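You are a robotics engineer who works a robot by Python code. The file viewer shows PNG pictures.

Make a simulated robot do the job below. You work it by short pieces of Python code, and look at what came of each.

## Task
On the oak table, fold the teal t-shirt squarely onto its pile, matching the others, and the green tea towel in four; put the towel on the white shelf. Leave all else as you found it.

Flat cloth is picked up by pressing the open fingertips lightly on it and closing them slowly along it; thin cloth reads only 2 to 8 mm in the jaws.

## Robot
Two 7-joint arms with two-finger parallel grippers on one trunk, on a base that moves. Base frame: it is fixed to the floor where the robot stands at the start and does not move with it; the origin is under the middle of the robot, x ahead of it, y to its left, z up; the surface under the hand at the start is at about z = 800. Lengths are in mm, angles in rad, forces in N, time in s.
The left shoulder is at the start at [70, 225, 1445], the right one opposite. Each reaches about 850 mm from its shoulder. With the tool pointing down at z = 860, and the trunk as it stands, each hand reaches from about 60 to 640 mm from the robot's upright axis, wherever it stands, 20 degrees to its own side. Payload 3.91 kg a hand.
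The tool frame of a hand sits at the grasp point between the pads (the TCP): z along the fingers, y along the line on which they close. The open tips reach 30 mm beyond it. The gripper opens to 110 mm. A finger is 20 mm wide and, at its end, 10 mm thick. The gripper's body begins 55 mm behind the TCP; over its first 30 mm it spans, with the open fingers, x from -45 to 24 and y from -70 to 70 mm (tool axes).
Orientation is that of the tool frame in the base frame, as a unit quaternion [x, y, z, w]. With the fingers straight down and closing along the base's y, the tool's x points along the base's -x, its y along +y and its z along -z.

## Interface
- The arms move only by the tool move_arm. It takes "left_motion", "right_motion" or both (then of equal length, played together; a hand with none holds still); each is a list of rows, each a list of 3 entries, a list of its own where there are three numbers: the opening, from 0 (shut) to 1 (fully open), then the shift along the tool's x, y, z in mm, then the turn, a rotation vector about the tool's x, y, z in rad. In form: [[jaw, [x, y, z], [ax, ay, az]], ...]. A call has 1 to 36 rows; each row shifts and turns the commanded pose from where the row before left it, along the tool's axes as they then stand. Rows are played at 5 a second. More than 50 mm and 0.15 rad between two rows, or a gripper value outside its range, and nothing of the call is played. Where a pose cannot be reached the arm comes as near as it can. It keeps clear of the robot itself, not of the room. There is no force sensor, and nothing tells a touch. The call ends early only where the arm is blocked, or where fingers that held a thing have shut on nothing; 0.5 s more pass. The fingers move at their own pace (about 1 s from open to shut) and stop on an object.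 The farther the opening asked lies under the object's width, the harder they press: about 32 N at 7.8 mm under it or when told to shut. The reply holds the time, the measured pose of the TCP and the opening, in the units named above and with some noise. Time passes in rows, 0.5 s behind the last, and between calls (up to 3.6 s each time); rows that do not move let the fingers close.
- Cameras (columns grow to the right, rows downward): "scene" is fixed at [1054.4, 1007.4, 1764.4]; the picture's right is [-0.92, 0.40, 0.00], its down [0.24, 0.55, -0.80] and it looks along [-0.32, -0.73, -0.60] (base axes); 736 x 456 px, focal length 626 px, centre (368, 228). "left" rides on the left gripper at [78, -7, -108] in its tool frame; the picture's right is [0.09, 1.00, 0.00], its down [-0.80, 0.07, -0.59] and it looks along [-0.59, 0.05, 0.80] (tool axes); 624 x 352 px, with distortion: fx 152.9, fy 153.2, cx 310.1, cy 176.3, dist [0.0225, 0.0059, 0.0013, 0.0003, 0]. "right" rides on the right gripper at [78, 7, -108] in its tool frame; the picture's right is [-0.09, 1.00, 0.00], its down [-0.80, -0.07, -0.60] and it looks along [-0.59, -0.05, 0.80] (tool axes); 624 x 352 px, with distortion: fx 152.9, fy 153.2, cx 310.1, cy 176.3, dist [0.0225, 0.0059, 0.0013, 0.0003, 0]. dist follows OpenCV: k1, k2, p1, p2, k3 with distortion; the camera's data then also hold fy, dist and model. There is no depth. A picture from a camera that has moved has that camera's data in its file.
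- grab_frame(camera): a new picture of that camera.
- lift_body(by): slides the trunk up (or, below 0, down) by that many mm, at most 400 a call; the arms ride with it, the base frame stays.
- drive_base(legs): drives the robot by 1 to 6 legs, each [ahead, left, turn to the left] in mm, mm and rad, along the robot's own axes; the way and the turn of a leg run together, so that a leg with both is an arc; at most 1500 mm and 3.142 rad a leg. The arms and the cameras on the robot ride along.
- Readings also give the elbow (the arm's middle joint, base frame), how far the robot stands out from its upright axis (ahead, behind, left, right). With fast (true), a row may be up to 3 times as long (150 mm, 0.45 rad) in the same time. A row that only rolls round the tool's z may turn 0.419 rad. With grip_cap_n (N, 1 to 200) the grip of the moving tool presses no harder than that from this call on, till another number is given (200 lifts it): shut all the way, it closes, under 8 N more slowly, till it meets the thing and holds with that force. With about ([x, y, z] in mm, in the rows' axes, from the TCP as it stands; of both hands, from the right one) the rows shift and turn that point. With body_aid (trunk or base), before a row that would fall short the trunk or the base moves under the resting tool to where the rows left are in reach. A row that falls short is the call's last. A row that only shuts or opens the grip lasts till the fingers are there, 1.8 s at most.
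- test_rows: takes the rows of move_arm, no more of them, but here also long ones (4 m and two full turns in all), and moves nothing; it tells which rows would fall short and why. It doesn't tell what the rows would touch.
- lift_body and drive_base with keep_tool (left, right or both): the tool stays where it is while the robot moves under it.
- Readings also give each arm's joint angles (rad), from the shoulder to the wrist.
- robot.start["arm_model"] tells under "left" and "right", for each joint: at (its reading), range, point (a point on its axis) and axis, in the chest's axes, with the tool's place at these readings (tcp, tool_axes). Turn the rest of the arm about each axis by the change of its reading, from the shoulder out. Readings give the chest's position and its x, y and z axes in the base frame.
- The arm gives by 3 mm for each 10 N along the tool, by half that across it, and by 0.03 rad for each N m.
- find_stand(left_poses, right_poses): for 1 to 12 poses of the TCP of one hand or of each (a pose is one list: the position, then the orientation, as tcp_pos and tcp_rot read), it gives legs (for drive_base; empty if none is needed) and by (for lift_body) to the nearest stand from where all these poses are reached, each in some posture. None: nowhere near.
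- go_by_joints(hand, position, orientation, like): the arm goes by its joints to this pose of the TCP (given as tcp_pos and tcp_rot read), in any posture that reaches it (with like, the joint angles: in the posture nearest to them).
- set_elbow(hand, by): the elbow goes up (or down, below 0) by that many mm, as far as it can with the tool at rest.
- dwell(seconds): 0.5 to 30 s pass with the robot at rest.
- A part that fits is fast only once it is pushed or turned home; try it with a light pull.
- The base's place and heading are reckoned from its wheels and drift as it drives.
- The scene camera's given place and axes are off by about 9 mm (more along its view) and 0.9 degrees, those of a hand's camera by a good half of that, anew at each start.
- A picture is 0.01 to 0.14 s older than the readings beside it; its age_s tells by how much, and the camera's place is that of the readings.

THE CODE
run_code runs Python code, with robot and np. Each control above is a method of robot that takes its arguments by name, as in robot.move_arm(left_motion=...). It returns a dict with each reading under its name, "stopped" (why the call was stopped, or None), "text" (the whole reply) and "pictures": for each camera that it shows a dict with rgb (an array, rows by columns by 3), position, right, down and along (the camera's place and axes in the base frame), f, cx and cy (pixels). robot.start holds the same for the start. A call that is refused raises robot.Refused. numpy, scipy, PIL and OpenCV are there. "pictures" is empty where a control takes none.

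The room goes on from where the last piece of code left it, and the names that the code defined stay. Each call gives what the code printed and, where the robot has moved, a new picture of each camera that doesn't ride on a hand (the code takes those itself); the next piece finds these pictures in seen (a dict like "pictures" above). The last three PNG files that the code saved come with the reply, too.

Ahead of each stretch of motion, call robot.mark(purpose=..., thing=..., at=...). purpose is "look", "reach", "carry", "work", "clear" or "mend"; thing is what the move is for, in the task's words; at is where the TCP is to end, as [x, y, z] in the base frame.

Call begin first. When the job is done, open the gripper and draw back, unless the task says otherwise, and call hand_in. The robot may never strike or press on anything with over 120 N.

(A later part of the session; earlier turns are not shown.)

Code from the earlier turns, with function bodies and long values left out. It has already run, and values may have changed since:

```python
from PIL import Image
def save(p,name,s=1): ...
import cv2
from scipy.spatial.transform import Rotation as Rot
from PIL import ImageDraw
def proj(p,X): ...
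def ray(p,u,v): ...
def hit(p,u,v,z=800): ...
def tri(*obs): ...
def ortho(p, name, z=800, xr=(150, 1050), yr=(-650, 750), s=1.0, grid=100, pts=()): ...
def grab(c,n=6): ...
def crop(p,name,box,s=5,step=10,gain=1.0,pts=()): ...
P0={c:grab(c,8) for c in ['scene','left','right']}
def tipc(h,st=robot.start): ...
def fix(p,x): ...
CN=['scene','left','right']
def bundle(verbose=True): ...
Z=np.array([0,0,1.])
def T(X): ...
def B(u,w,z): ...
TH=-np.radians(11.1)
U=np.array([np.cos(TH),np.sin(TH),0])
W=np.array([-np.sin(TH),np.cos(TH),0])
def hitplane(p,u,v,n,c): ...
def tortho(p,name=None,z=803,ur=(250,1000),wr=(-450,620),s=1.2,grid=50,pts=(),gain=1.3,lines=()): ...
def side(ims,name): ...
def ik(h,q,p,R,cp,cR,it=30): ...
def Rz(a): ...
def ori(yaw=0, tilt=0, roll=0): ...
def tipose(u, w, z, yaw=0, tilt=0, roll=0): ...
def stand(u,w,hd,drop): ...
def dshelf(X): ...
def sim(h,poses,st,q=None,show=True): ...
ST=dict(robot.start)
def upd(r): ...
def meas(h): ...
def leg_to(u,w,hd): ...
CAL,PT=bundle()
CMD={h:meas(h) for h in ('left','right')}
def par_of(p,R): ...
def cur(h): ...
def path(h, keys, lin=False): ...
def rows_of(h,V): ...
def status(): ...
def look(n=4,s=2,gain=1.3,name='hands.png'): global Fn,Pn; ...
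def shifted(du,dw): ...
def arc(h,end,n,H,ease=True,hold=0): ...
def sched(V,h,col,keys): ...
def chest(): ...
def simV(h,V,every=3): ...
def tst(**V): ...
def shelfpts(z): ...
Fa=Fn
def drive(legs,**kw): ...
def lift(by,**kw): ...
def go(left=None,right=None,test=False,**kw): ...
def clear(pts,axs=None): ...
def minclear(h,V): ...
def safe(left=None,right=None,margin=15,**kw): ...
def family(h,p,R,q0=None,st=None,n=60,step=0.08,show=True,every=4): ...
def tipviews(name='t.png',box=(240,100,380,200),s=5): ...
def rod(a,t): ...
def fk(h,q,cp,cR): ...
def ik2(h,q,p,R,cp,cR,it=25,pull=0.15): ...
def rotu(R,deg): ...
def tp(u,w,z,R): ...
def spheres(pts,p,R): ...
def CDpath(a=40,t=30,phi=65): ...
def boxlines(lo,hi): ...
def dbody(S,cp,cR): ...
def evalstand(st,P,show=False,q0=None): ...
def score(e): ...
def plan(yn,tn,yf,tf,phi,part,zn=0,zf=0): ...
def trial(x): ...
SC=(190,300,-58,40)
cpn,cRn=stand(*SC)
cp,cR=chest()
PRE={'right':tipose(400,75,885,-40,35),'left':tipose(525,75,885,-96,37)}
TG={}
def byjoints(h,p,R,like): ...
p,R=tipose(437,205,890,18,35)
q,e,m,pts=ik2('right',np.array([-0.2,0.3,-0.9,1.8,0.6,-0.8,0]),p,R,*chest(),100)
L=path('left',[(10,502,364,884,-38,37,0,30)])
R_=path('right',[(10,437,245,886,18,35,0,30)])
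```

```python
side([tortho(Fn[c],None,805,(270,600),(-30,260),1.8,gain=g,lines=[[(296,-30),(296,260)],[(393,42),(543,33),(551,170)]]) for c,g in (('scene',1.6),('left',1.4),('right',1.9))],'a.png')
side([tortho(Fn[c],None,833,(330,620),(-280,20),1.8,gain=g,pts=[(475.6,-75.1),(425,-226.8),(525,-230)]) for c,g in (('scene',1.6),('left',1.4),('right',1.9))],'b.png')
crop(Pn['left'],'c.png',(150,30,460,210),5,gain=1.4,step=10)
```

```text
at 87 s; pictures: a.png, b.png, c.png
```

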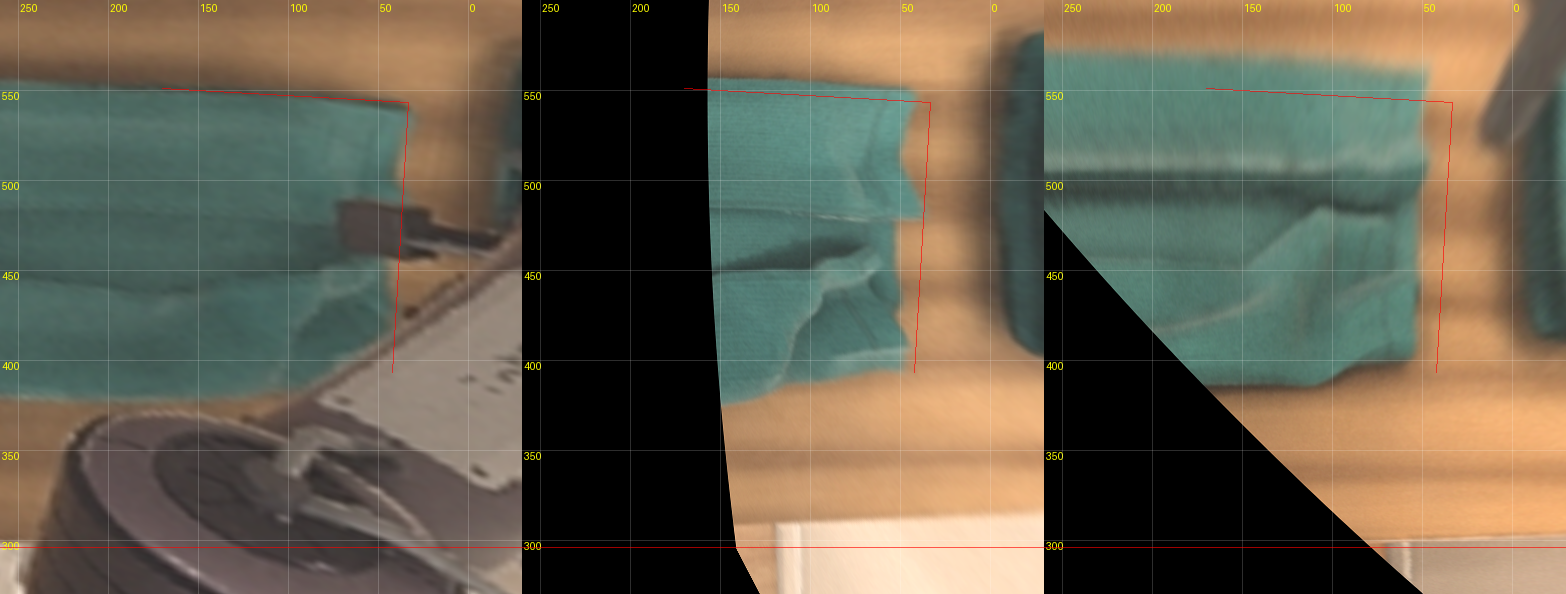

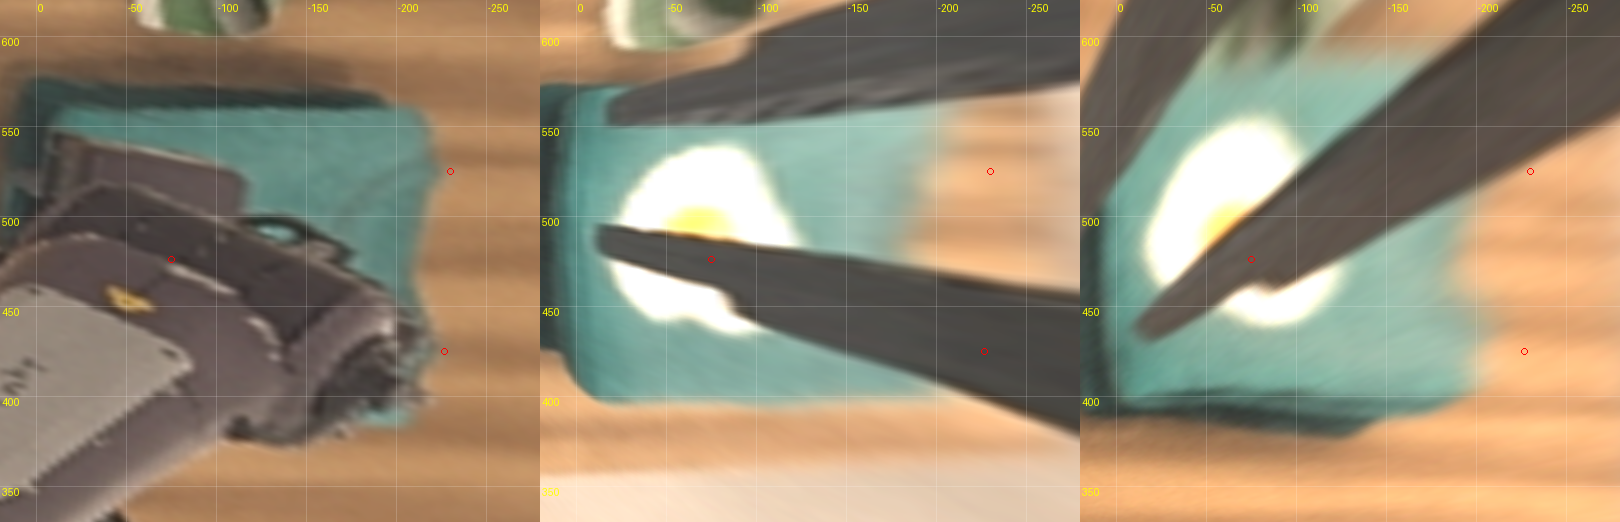

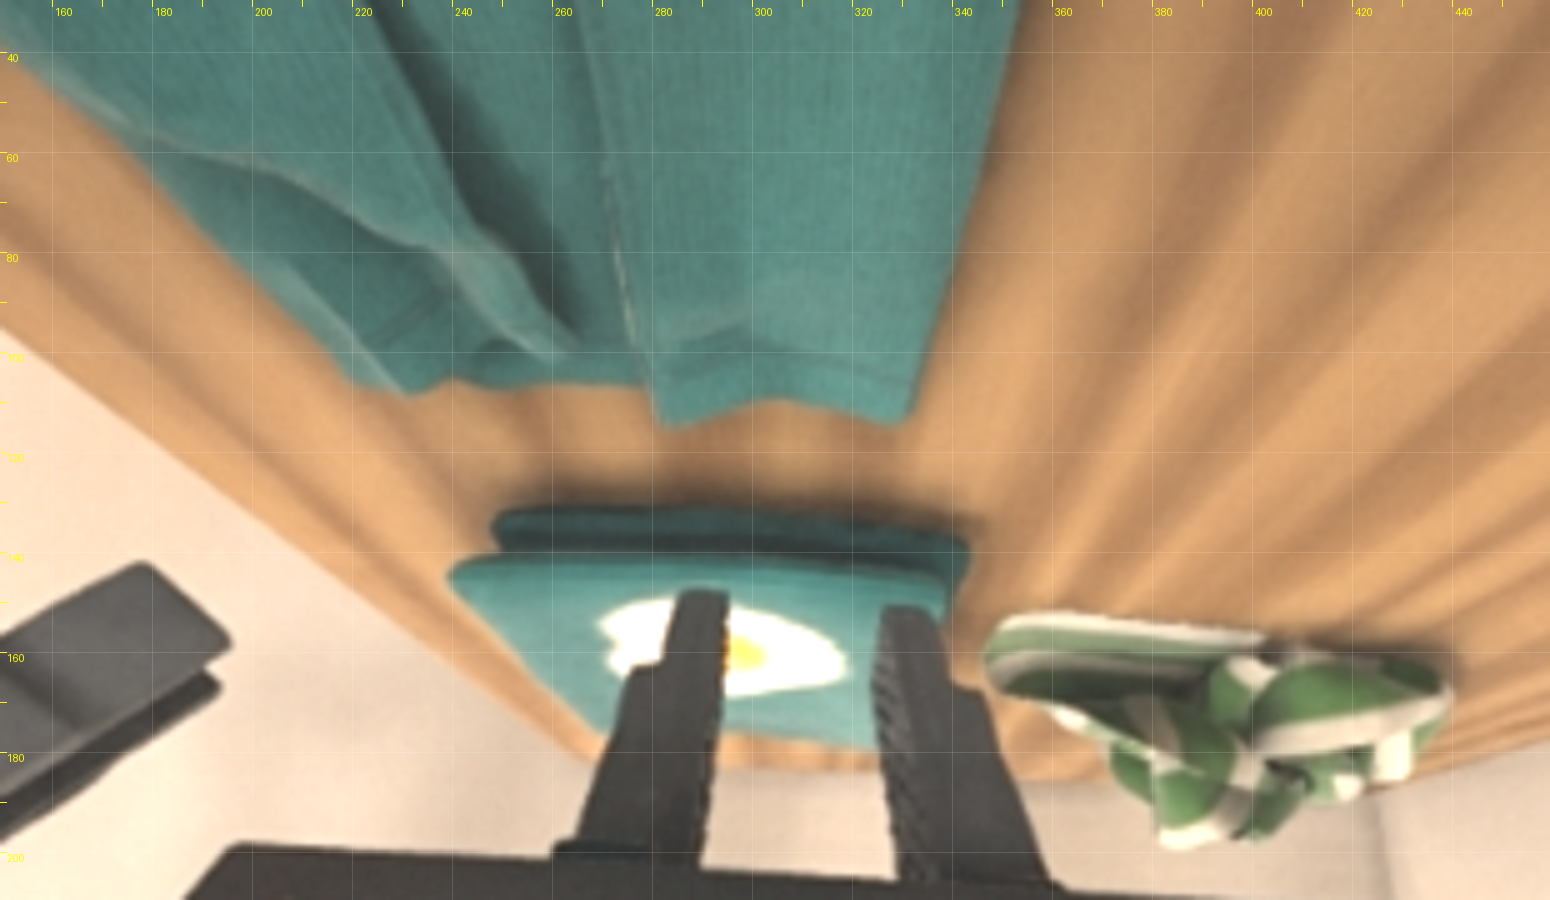

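```python
from scipy.ndimage import map_coordinates, gaussian_filter
O=np.zeros(3); TH0=TH; U0=U.copy(); W0=W.copy()
SC_T={k:(np.array([v@U0,v@W0,v[2]])) for k,v in fix(P0['scene'],CAL['scene']).items() if k in('position','right','down','along')}
def T(X): X=np.asarray(X,float)-O; return np.stack([X@U,X@W,X[...,2]],-1)
def B(u,w,z): return O+u*U+w*W+z*Z
def setframe(o,th):
    global O,TH,U,W
    O=np.array([o[0],o[1],0.]); TH=th; U=np.array([np.cos(TH),np.sin(TH),0]); W=np.array([-np.sin(TH),np.cos(TH),0])
def fixed(c,p):
    if c!='scene': return fix(p,CAL[c])
    q=dict(p); M=np.stack([U,W,Z],1)
    for k in SC_T: q[k]=M@SC_T[k]
    q['position']=q['position']+O; return q
def look(n=4,s=2,gain=1.3,name='hands.png',rows=270):
    global Pn,Fn
    Pn={c:grab(c,n) for c in CN}; Fn={c:fixed(c,Pn[c]) for c in CN}
    ims=[Image.fromarray(np.clip(Pn[c]['rgb']*float(g*gain/1.3),0,255).astype(np.uint8)).resize((624*s,352*s),Image.BICUBIC).crop((0,0,624*s,rows*s)) for c,g in (('left',1.25),('right',1.5))]
    o=Image.new('RGB',(624*s,2*rows*s)); o.paste(ims[0],(0,0)); o.paste(ims[1],(0,rows*s))
    if name: o.save(name)
def tortho(p,name=None,z=803,ur=(250,1000),wr=(-450,620),s=1.2,grid=50,pts=(),gain=1.3,lines=()):
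    us=np.arange(ur[1],ur[0],-1/s); ws=np.arange(wr[1],wr[0],-1/s)
    Wg,Ug=np.meshgrid(ws,us)
    X=O+Ug[...,None]*U+Wg[...,None]*W+z*Z
    uv=proj(p,X).astype(np.float32)
    im=cv2.remap(np.clip(p['rgb']*float(gain),0,255).astype(np.uint8),uv[...,0],uv[...,1],cv2.INTER_CUBIC)
    im=Image.fromarray(im); d=ImageDraw.Draw(im,'RGBA')
    if grid:
        for x in range(int(np.ceil(ur[0]/grid))*grid,int(ur[1]),grid):
            v=(ur[1]-x)*s; d.line([(0,v),(im.width,v)],fill=(255,255,255,45)); d.text((2,v),str(x),fill=(255,255,0))
        for y in range(int(np.ceil(wr[0]/grid))*grid,int(wr[1]),grid):
            u=(wr[1]-y)*s; d.line([(u,0),(u,im.height)],fill=(255,255,255,45)); d.text((u+2,2),str(y),fill=(255,255,0))
    for q in pts:
        u=(wr[1]-q[1])*s; v=(ur[1]-q[0])*s; d.ellipse([u-3,v-3,u+3,v+3],outline=(255,0,0))
    for L in lines: d.line([((wr[1]-q[1])*s,(ur[1]-q[0])*s) for q in L],fill=(255,0,0,160))
    if name: im.save(name)
    return im
def edgepts(p,a,b,n=12,r=7,z=799.5):
    # image points of the strongest edge near the table-frame line a-b, dropped on the plane z
    im=gaussian_filter(p['rgb'].astype(float),(0.7,0.7,0)); out=[]
    for s in np.linspace(0,1,n):
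        x=np.array(a)+(np.array(b)-a)*s; d=(np.array(b)-a)/np.linalg.norm(np.array(b)-a)
        uv=proj(p,B(*x,z)); t=proj(p,B(*(x+d),z))-uv; t/=np.linalg.norm(t); nr=np.array([-t[1],t[0]])
        k=np.arange(-r,r+.01,.2); Q=uv+k[:,None]*nr
        if (Q<1).any() or (Q>[im.shape[1]-2,im.shape[0]-2]).any(): continue
        v=np.stack([np.mean([map_coordinates(im[...,c],(Q+j*t)[:,::-1].T,order=1) for j in(-1,0,1)],0) for c in range(3)],1)
        g=np.linalg.norm(np.gradient(v,axis=0),axis=1); out.append(T(hit(p,*Q[g.argmax()],z))[:2])
    return np.array(out)
print('left front',edgepts(Fn['left'],(303,120),(318,-380)).round(1).T)
print('right front',edgepts(Fn['right'],(300,60),(314,-380),r=4).round(1).T)
print('scene front',edgepts(Fn['scene'],(296,350),(296,560),n=5,r=4).round(1).T)
print('left back',edgepts(Fn['left'],(975,100),(975,-100),n=6).round(1).T)
print('left hem',edgepts(Fn['left'],(464,53),(474,53),n=3,r=4,z=802).round(1).T)
print('right hem',edgepts(Fn['right'],(470,55),(490,55),n=3,r=4,z=802).round(1).T)
print('scene hem',edgepts(Fa['scene'] if False else fix(Pn['scene'],CAL['scene']),(448,43),(455,43),n=3,r=3,z=802).round(1).T)
print('corner',T(hit(Fn['right'],169,173.5,799.5)))
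crop(Pn['right'],'c.png',(150,30,420,210),5,gain=1.9,step=10)
```

```text
left front [[ 301.4  302.6  304.1  306.4  308.4  309.8  311.1  314.5  319.3  322.2  355.9  359.6]
 [ 119.2   73.5   27.9  -16.9  -61.8 -107.3 -152.7 -195.3 -235.2 -277.1 -261.4 -296.3]]
right front [[ 301.2  300.4  303.7  304.2  305.3  305.4  306.8  308.3  311.5  310.4  315.   316. ]
 [  60.7   19.6  -19.7  -60.  -100.  -139.9 -179.8 -219.8 -260.8 -299.4 -342.  -382.1]]
scene front [[296.5 296.  296.  294.2 294.7]
 [350.1 402.4 454.9 506.8 559.5]]
left back [[959.9 961.3 962.8]
 [-10.8 -50.6 -90.7]]
left hem [[462.8 467.9 473.1]
 [ 49.1  49.1  49.5]]
right hem [[472.1 482.6 493.3]
 [ 50.8  50.3  49.3]]
scene hem [[447.4 451.1 454.9]
 [ 39.8  40.5  42.1]]
corner [ 322.363 -404.47   799.5  ]
at 87 s; pictures: c.png
```

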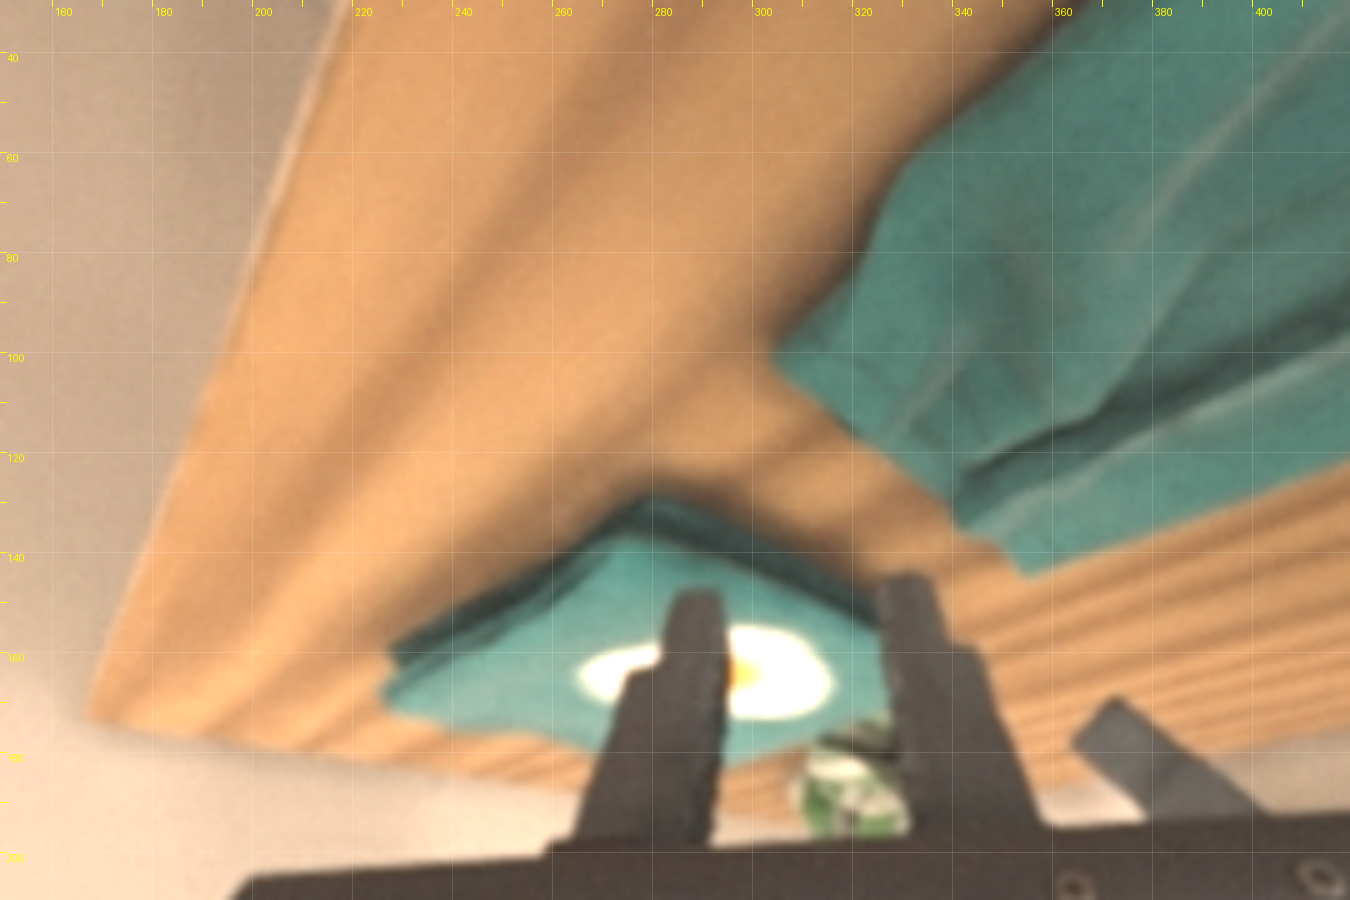

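```python
def reframe(true,seen_,deg):
    x=B(*seen_,0); th=TH+np.radians(deg); Un=np.array([np.cos(th),np.sin(th),0]); Wn=np.array([-np.sin(th),np.cos(th),0])
    setframe(x-true[0]*Un-true[1]*Wn,th)
reframe((296,0),(304.3,2.6),1.8); Fn={c:fixed(c,Pn[c]) for c in CN}; status()
print('near corner',tri((Fn['left'],219,105.5),(Fn['right'],303.5,101))[1],T(tri((Fn['left'],219,105.5),(Fn['right'],303.5,101))[0]))
for a,b in [((330,113.5),(355,144.5)),((282,114.5),(342,136.5)),((239,144),(273,136)),((259,100),(342,125))]:
    X,e=tri((Fn['left'],*a),(Fn['right'],*b)); print(T(X).round(1),e)
side([tortho(Fn[c],None,806,(350,590),(-10,180),2.7,gain=g,grid=20) for c,g in (('scene',1.6),('left',1.4),('right',1.9))],'a.png')
```

```text
left cmd [520.7  72.7 884.8 -96.9  37.2   0.   30. ] meas [520.7  72.7 884.8 -96.9  37.2   0. ] open 29.2 q [-0.54  0.53 -0.11  1.99 -0.56 -0.56  0.35] elb [ 482.  536. 1172.]
right cmd [385.9  66.  886.2 -40.7  35.1   0.3  30. ] meas [385.9  66.  886.2 -40.7  35.1   0.3] open 30.0 q [-0.31  0.19 -1.11  1.83  0.92 -0.78 -0.15] elb [ -42.  172. 1119.]
near corner [array([-0.4, -0.9]), array([-0.3,  0.9])] [391.951  51.931 809.643]
[541.2  42.3 811.6] [array([-0.1, -0.5]), array([-0.1,  0.3])]
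[479.   51.9 823.3] [array([0.1, 0.3]), array([ 0.1, -0.2])]
[389.6 -14.6 830.4] [array([-0.2, -0.8]), array([-0.2,  0.9])]
[455.4  69.  819.8] [array([0.6, 2.3]), array([ 0.7, -1.6])]
at 87 s; pictures: a.png
```

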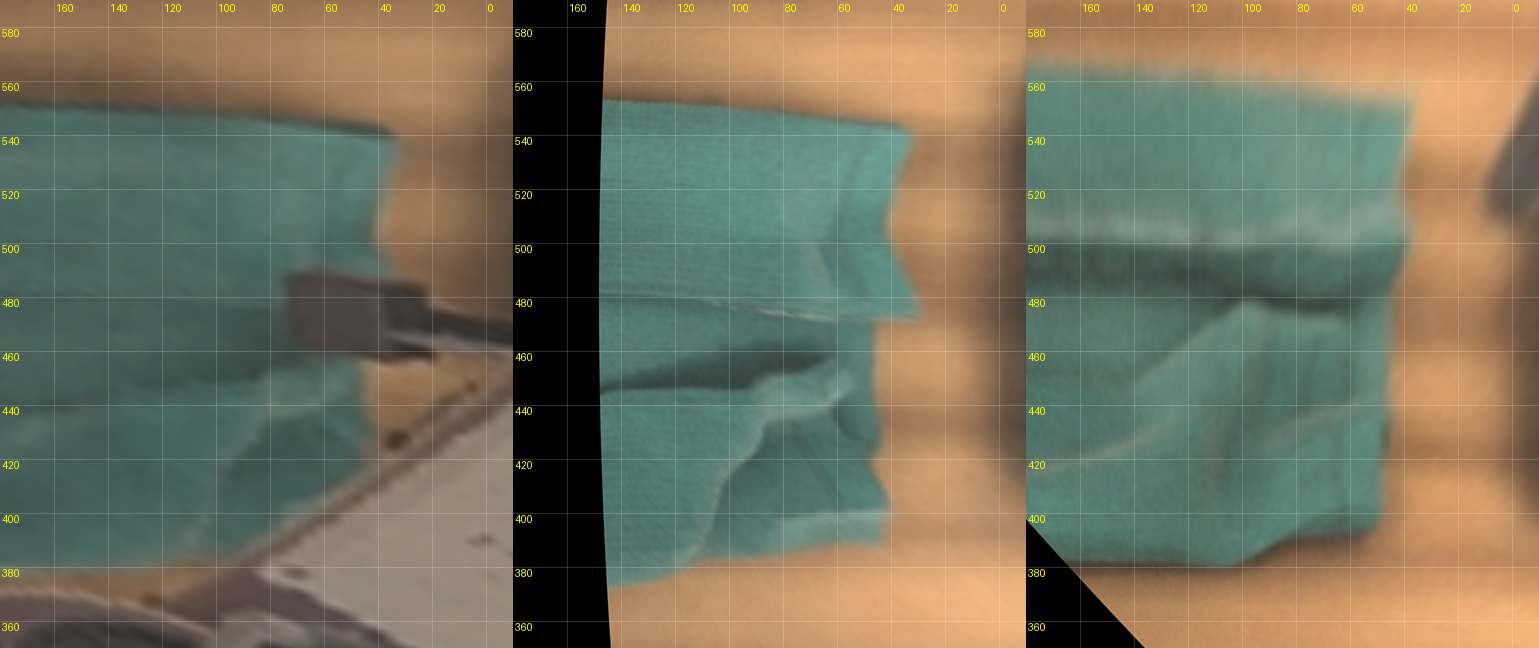

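```python
LK=[(5,526,54,825,-100,35,0,32),(8,526,52,803,-100,35,0,32)]
RK=[(5,410,65,835,-36,35,0,32),(8,412,64,803,-36,35,0,32)]
LC=[(12,528,30,860,-100,35,0,0),(20,536,-70,1015,-100,35,0,0),(28,538,-204,845,-100,35,0,0)]
RC=[(12,412,42,860,-36,35,0,0),(20,418,-58,1015,-36,35,0,0),(28,420,-192,845,-36,35,0,0)]
print(tst(left=path('left',LK+LC),right=path('right',RK+RC)),minclear('left',path('left',LK+LC)))
safe(path('left',LK),path('right',RK)); look()
```

```text
every row is in reach [ 62. 256.]
every row is in reach {'left': array([109., 512.]), 'right': array([357., 487.])}
left 8 rows, max step 15.4 mm 0.020 rad
right 8 rows, max step 12.1 mm 0.027 rad
left cmd [ 526.   52.  803. -100.   35.    0.   32.] meas [525.8  51.5 804.  -99.5  35.4   0.3] open 32.0 q [-0.35  0.46 -0.24  1.66 -0.51 -0.47  0.19] elb [ 487.  489. 1145.]
right cmd [412.  64. 803. -36.  35.   0.  32.] meas [412.4  64.1 804.3 -36.2  35.1   0. ] open 29.9 q [-0.26  0.12 -1.01  1.52  0.6  -0.64  0.06] elb [ -18.  166. 1113.]
at 89 s; pictures: scene, hands.png
```

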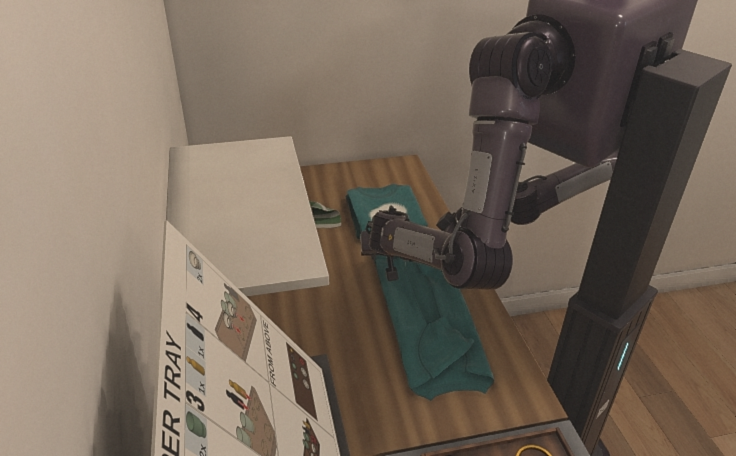

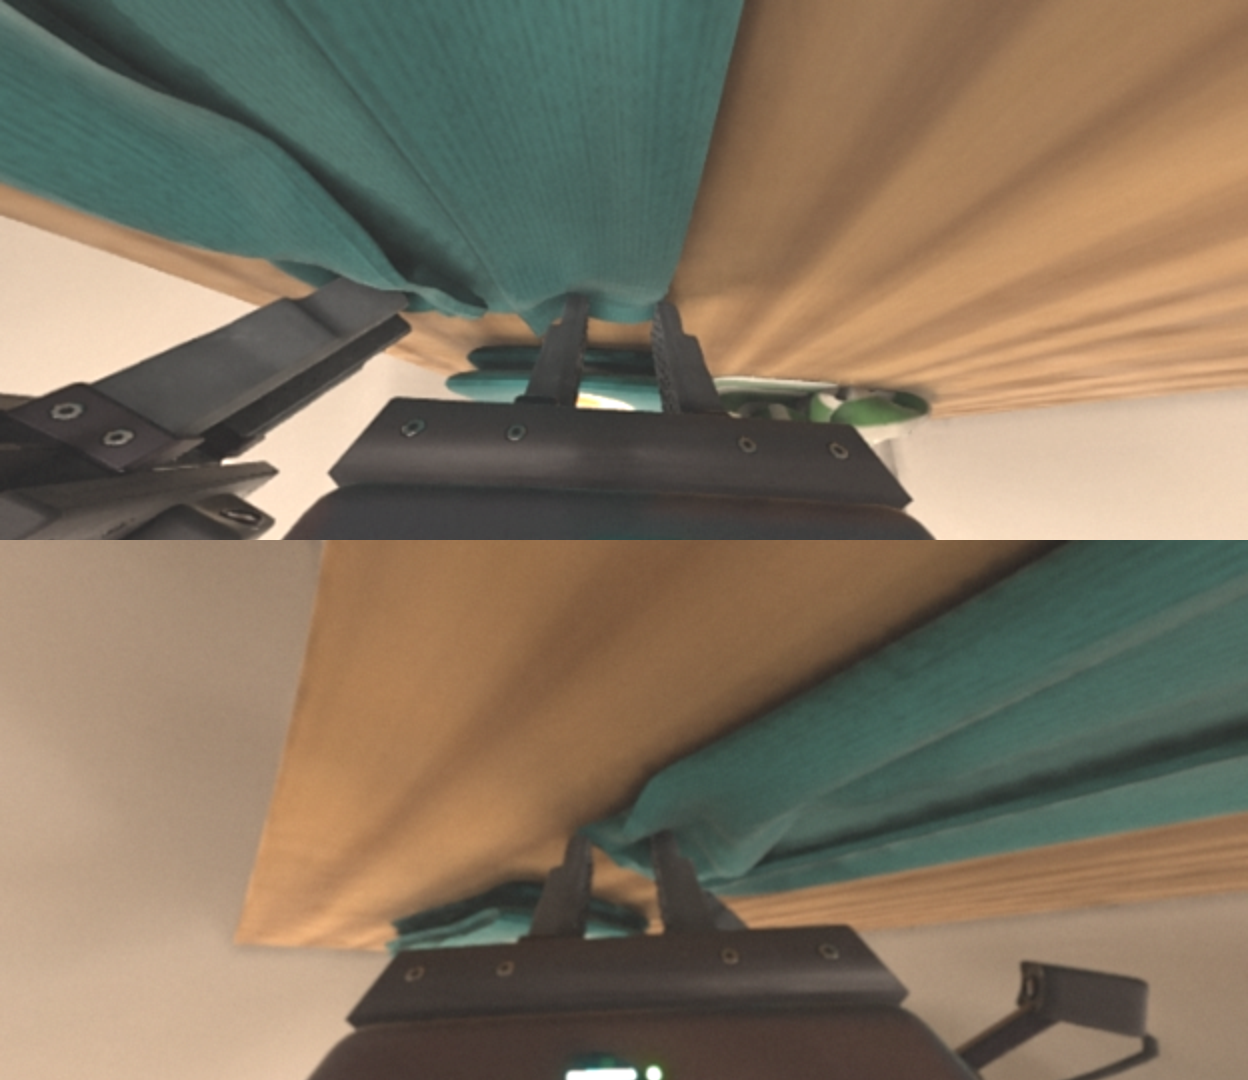

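```python
go(path('left',[(1,526,52,802,-100,35,0,30),(7,525,52,802,-100,35,0,0),(9,525,52,802,-100,35,0,0)],lin=True),path('right',[(1,412,64,802,-36,35,0,29),(7,413,65,802,-36,35,0,0),(9,413,65,802,-36,35,0,0)],lin=True))
look(name=None); tipviews(box=(220,80,400,200),s=4)
```

```text
left 9 rows, max step 1.0 mm 0.000 rad
right 9 rows, max step 1.0 mm 0.000 rad
left cmd [ 525.   52.  802. -100.   35.    0.    0.] meas [525.   51.5 803.8 -99.7  35.5   0.2] open 5.0 q [-0.35  0.46 -0.25  1.66 -0.51 -0.47  0.19] elb [ 486.  489. 1144.]
right cmd [413.  65. 802. -36.  35.   0.   0.] meas [413.5  65.1 804.1 -36.2  35.6  -0. ] open 5.0 q [-0.26  0.12 -1.01  1.52  0.6  -0.62  0.06] elb [ -17.  167. 1112.]
at 97 s; pictures: scene, t.png
```

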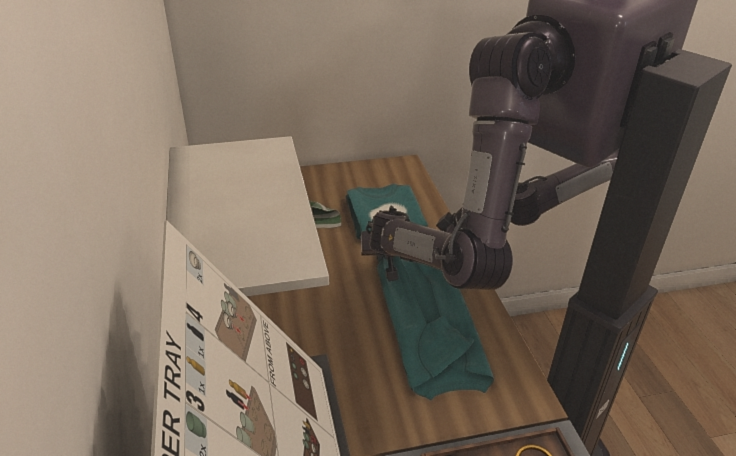

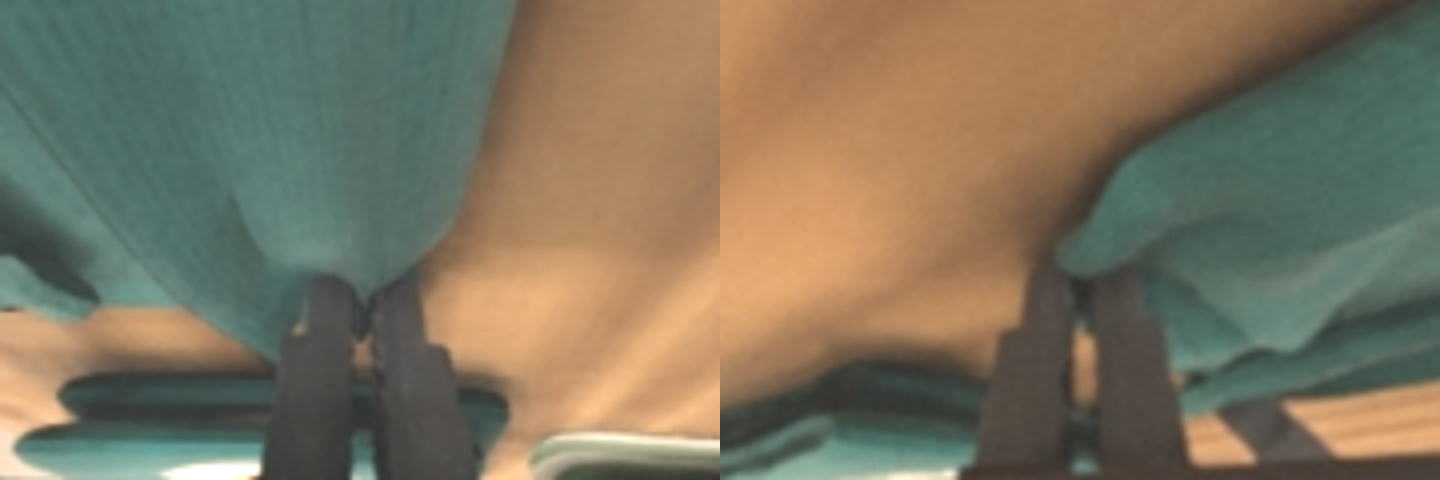

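```python
robot.mark(purpose='carry',thing='teal t-shirt (hem half onto its pile)',at=tipose(538,-204,845,-100,35)[0].round().tolist())
L=path('left',[(2,525,50,815,-100,35,0,0),(6,528,25,880,-100,35,0,0),(14,535,-70,1012,-100,35,0,0)])
R_=path('right',[(2,413,63,815,-36,35,0,0),(6,415,38,880,-36,35,0,0),(14,421,-58,1012,-36,35,0,0)])
safe(L,R_); look()
tortho(Fn['scene'],'a.png',806,(280,700),(-300,400),2,gain=1.6)
```

```text
every row is in reach {'left': array([ 67., 390.]), 'right': array([324., 365.])}
left 14 rows, max step 22.5 mm 0.000 rad
right 14 rows, max step 22.7 mm 0.000 rad
left cmd [ 535.  -70. 1012. -100.   35.    0.    0.] meas [ 534.5  -69.5 1012.6  -99.7   35.3    0.3] open 4.7 q [ 0.13  0.36 -0.17  1.91 -1.28 -0.89  0.93] elb [ 532.  364. 1128.]
right cmd [ 421.  -58. 1012.  -36.   35.    0.    0.] meas [ 419.9  -57.1 1012.4  -35.9   35.2   -0. ] open 3.0 q [-0.04  0.2  -0.9   2.08  0.78 -1.26 -0.27] elb [  -6.   99. 1108.]
at 101 s; pictures: scene, hands.png, a.png
```

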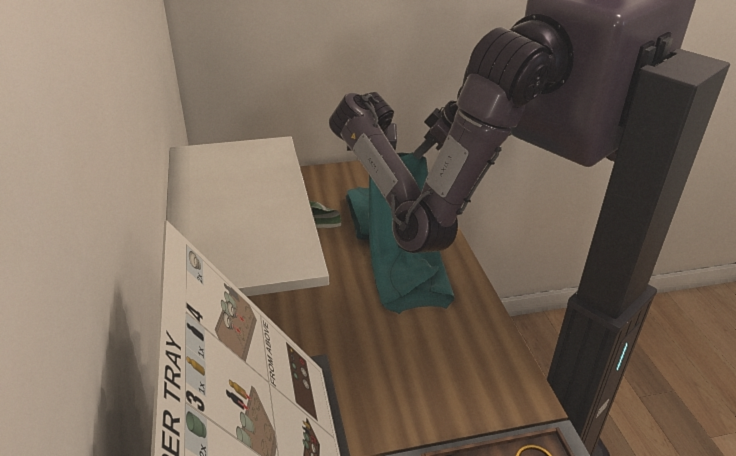

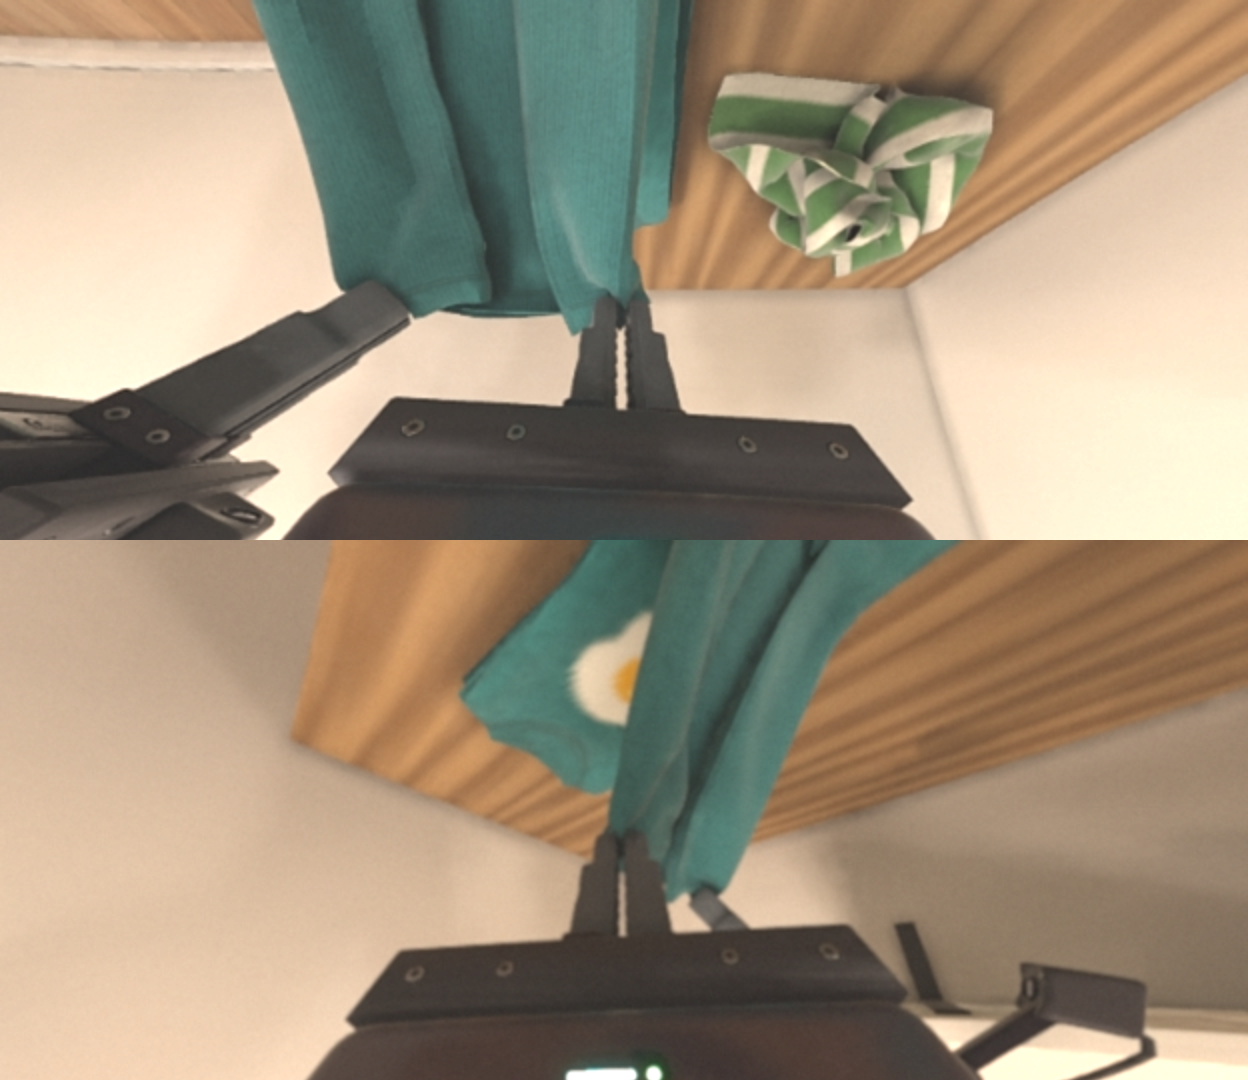

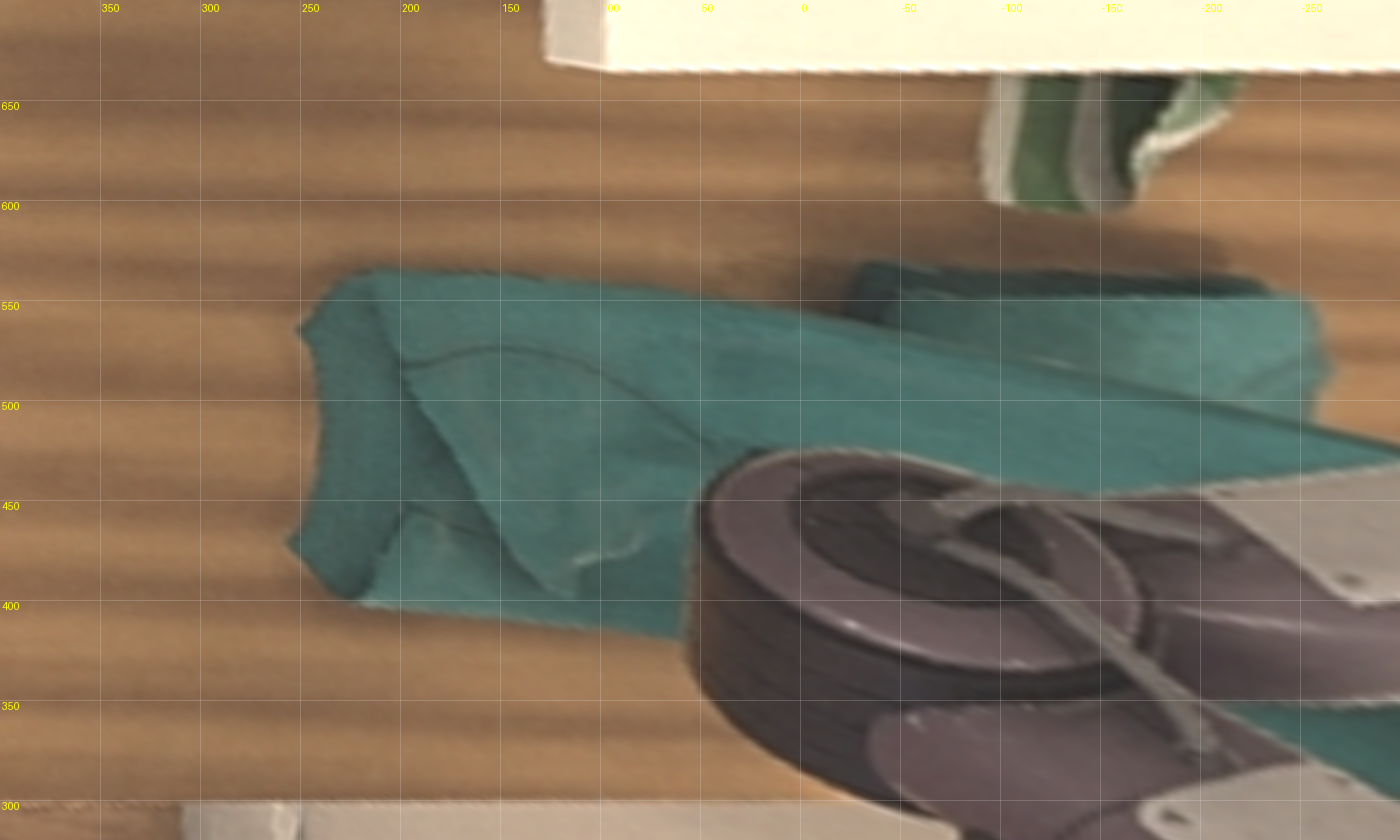

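```python
TOW=[dict(Fn['left'],frame=(O.copy(),TH))]
crop(Pn['left'],'tw.png',(340,20,520,150),7,gain=1.3,step=10)
L=path('left',[(3,535,-88,1024,-100,35,0,0),(9,535,-150,945,-100,35,0,0),(14,535,-198,862,-100,35,0,0),(16,535,-205,845,-100,35,0,0)])
R_=path('right',[(3,421,-77,1024,-36,35,0,0),(9,421,-139,945,-36,35,0,0),(14,421,-188,862,-36,35,0,0),(16,421,-195,845,-36,35,0,0)])
safe(L,R_); look()
tortho(Fn['scene'],'a.png',835,(280,700),(-300,400),2,gain=1.6,lines=[[(388,-8),(564,-8),(566,-215),(386,-215),(388,-8)]])
```

```text
every row is in reach {'left': array([ 64., 255.]), 'right': array([324., 228.])}
left 16 rows, max step 21.5 mm 0.000 rad
right 16 rows, max step 21.6 mm 0.000 rad
left cmd [ 535. -205.  845. -100.   35.    0.    0.] meas [ 534.7 -204.8  846.7  -99.7   35.4    0.3] open 4.7 q [ 0.48  0.19 -0.63  1.01 -0.55 -0.55  0.4 ] elb [ 534.  254. 1149.]
right cmd [ 421. -195.  845.  -36.   35.    0.    0.] meas [ 420.9 -194.2  847.4  -35.9   35.5   -0. ] open 3.0 q [-0.05 -0.15 -0.16  1.44 -0.01 -0.81 -0.27] elb [  76.  141. 1108.]
at 104 s; pictures: scene, tw.png, hands.png, a.png
```

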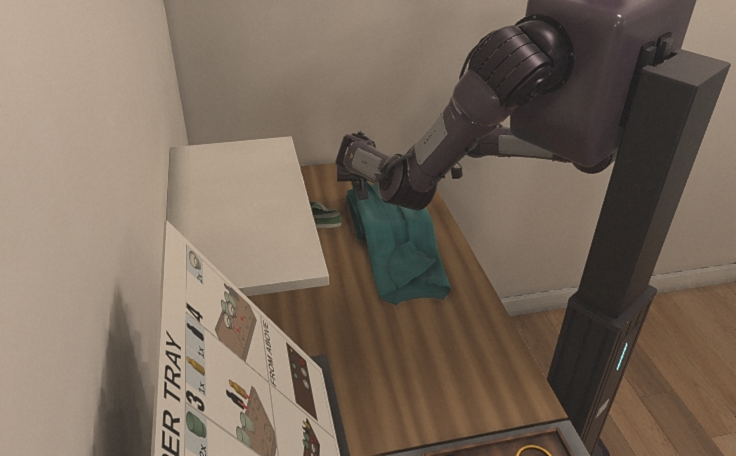

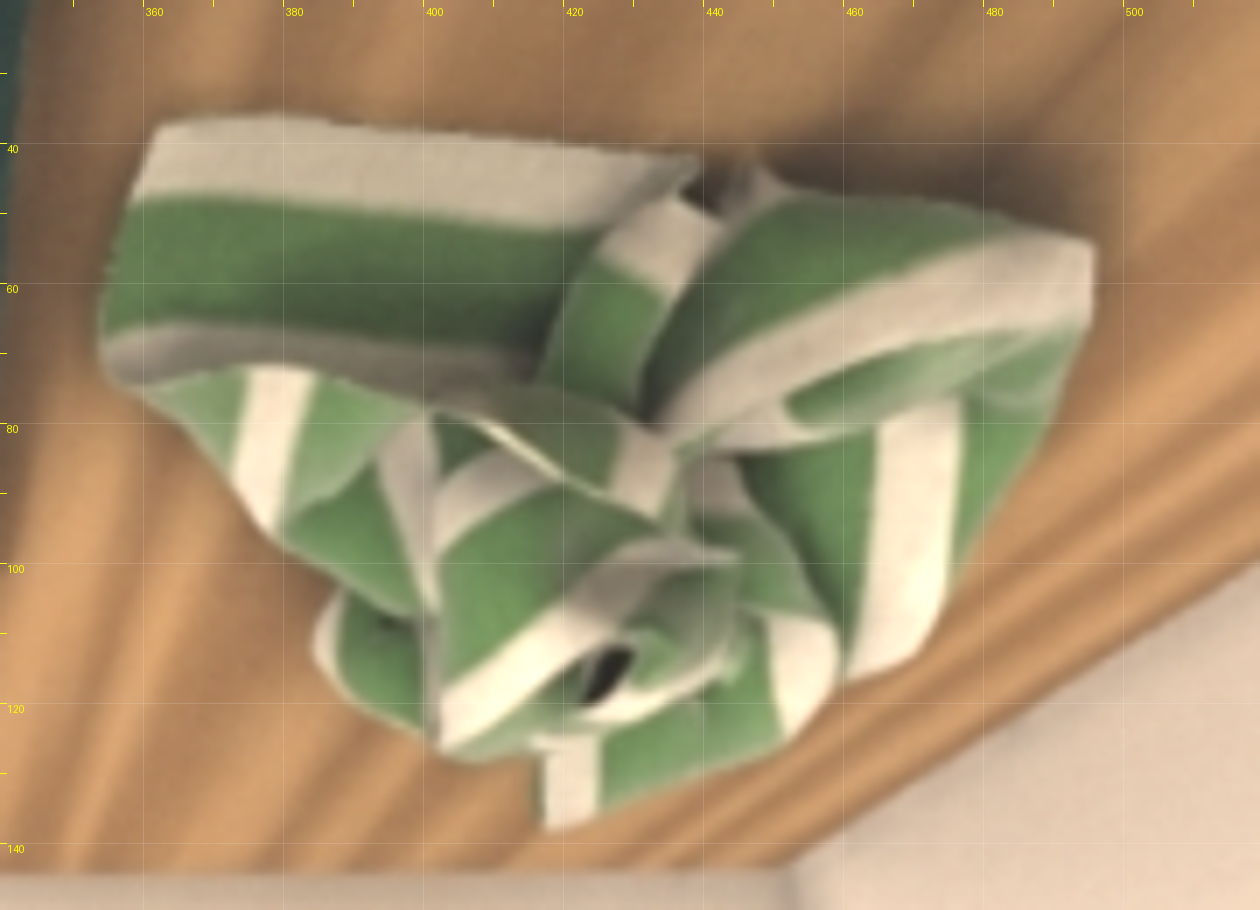

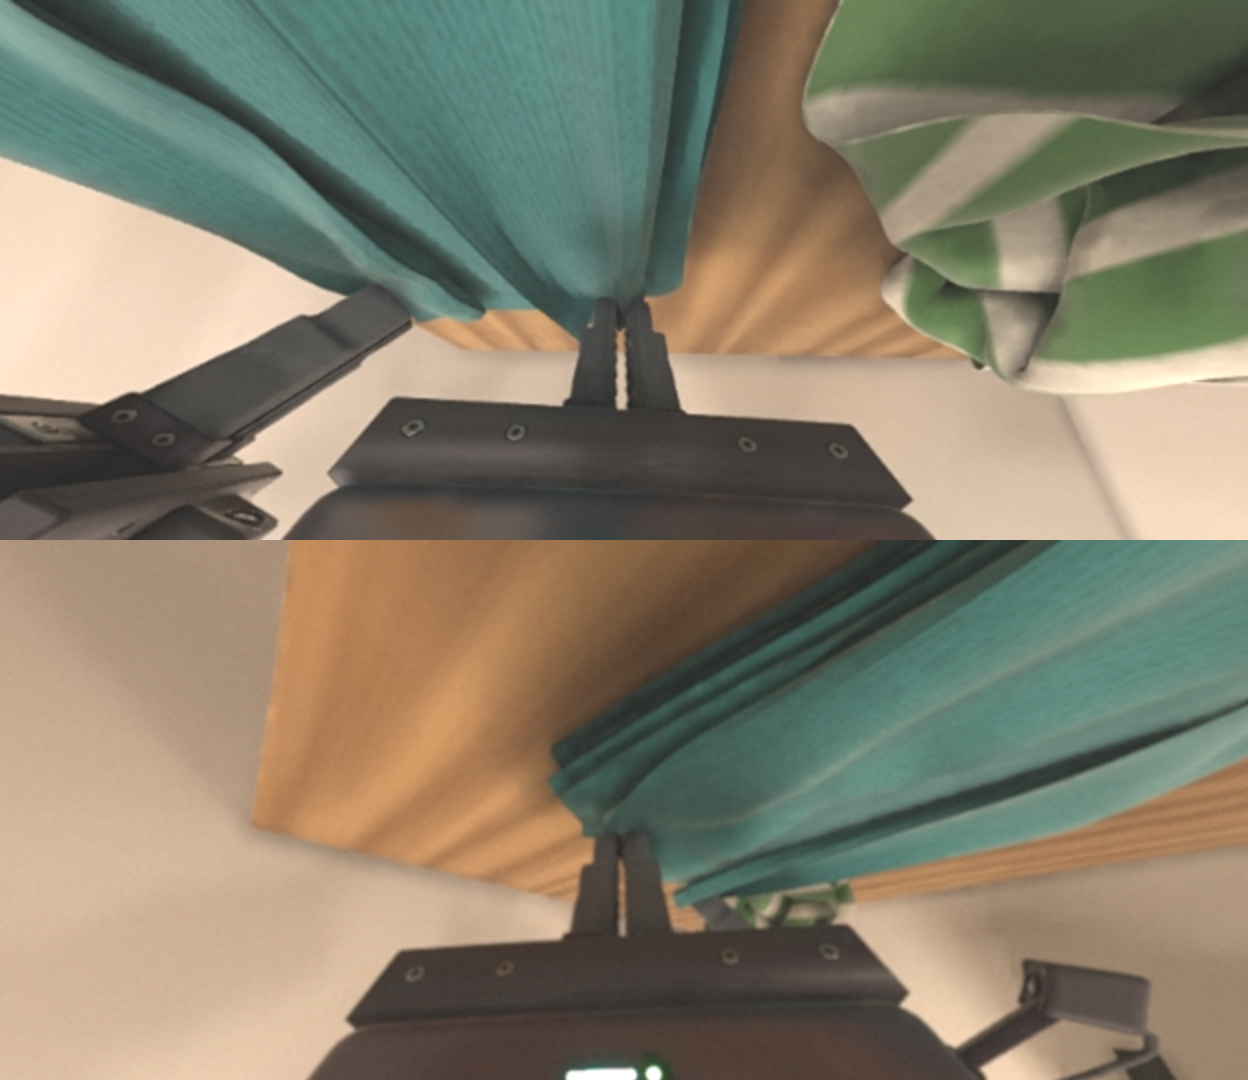

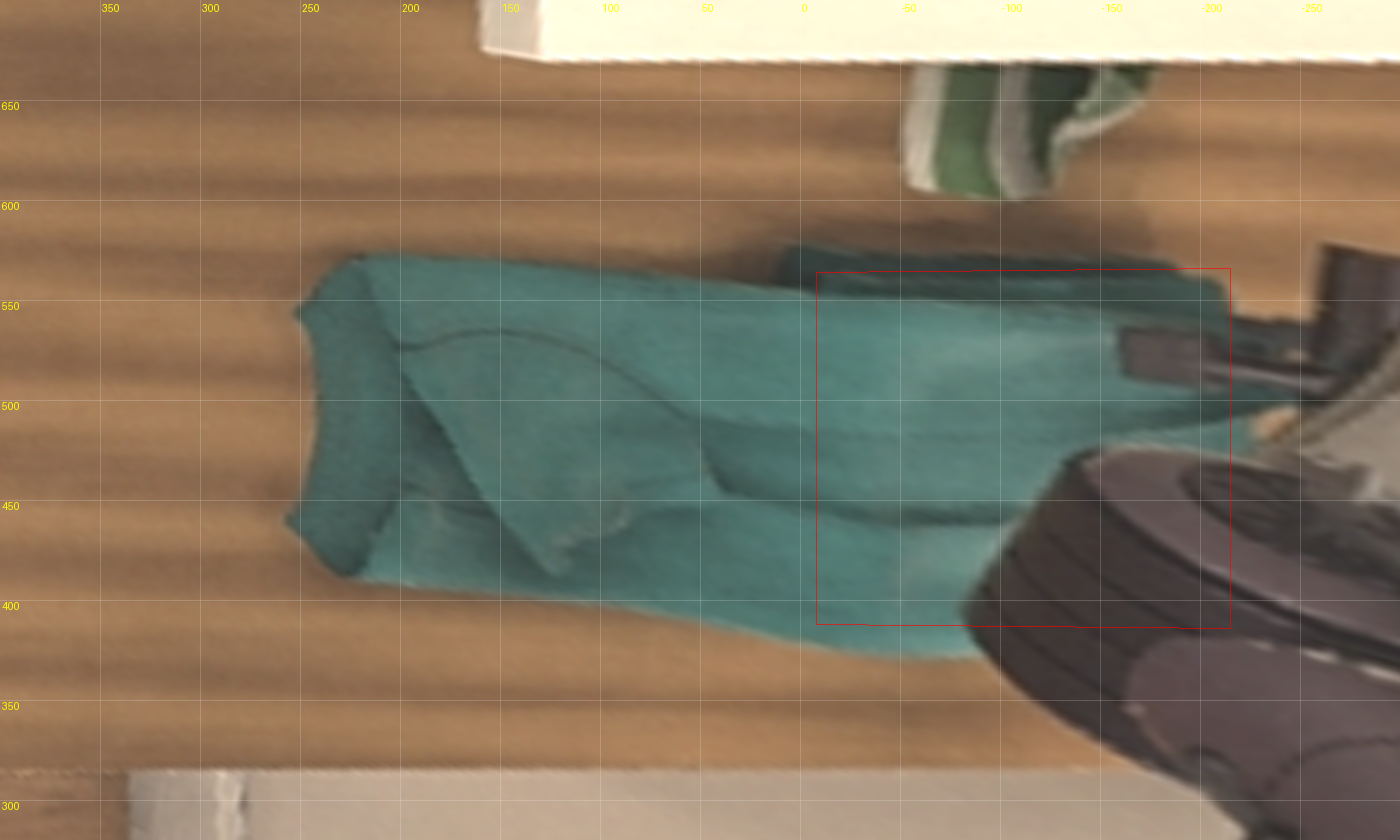

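```python
TOW.append(dict(Fn['left'],frame=(O.copy(),TH)))
L=path('left',[(4,545,-165,920,-100,35,0,0),(8,557,-110,1000,-100,35,0,0),(12,554,-160,930,-100,35,0,0),(17,545,-204,848,-100,35,0,0)])
R_=path('right',[(4,431,-154,920,-36,35,0,0),(8,443,-97,1000,-36,35,0,0),(12,440,-148,930,-36,35,0,0),(17,431,-194,848,-36,35,0,0)])
safe(L,R_); look()
PILE=[[(390,-8),(564,-8),(566,-215),(386,-215),(390,-8)]]
tortho(Fn['scene'],'a.png',845,(280,700),(-300,400),2,gain=1.6,lines=PILE)
```

```text
every row is in reach {'left': array([ 46., 256.]), 'right': array([307., 229.])}
left 17 rows, max step 32.2 mm 0.000 rad
right 17 rows, max step 32.6 mm 0.000 rad
left cmd [ 545. -204.  848. -100.   35.    0.    0.] meas [ 544.6 -204.5  848.4 -100.    35.2   -0.1] open 4.7 q [ 0.48  0.2  -0.61  1.01 -0.56 -0.56  0.39] elb [ 537.  254. 1150.]
right cmd [ 431. -194.  848.  -36.   35.    0.    0.] meas [ 431.  -193.8  848.5  -36.    35.3    0. ] open 3.0 q [-0.02 -0.12 -0.22  1.42  0.   -0.82 -0.21] elb [  74.  131. 1107.]
at 108 s; pictures: scene, hands.png, a.png
```

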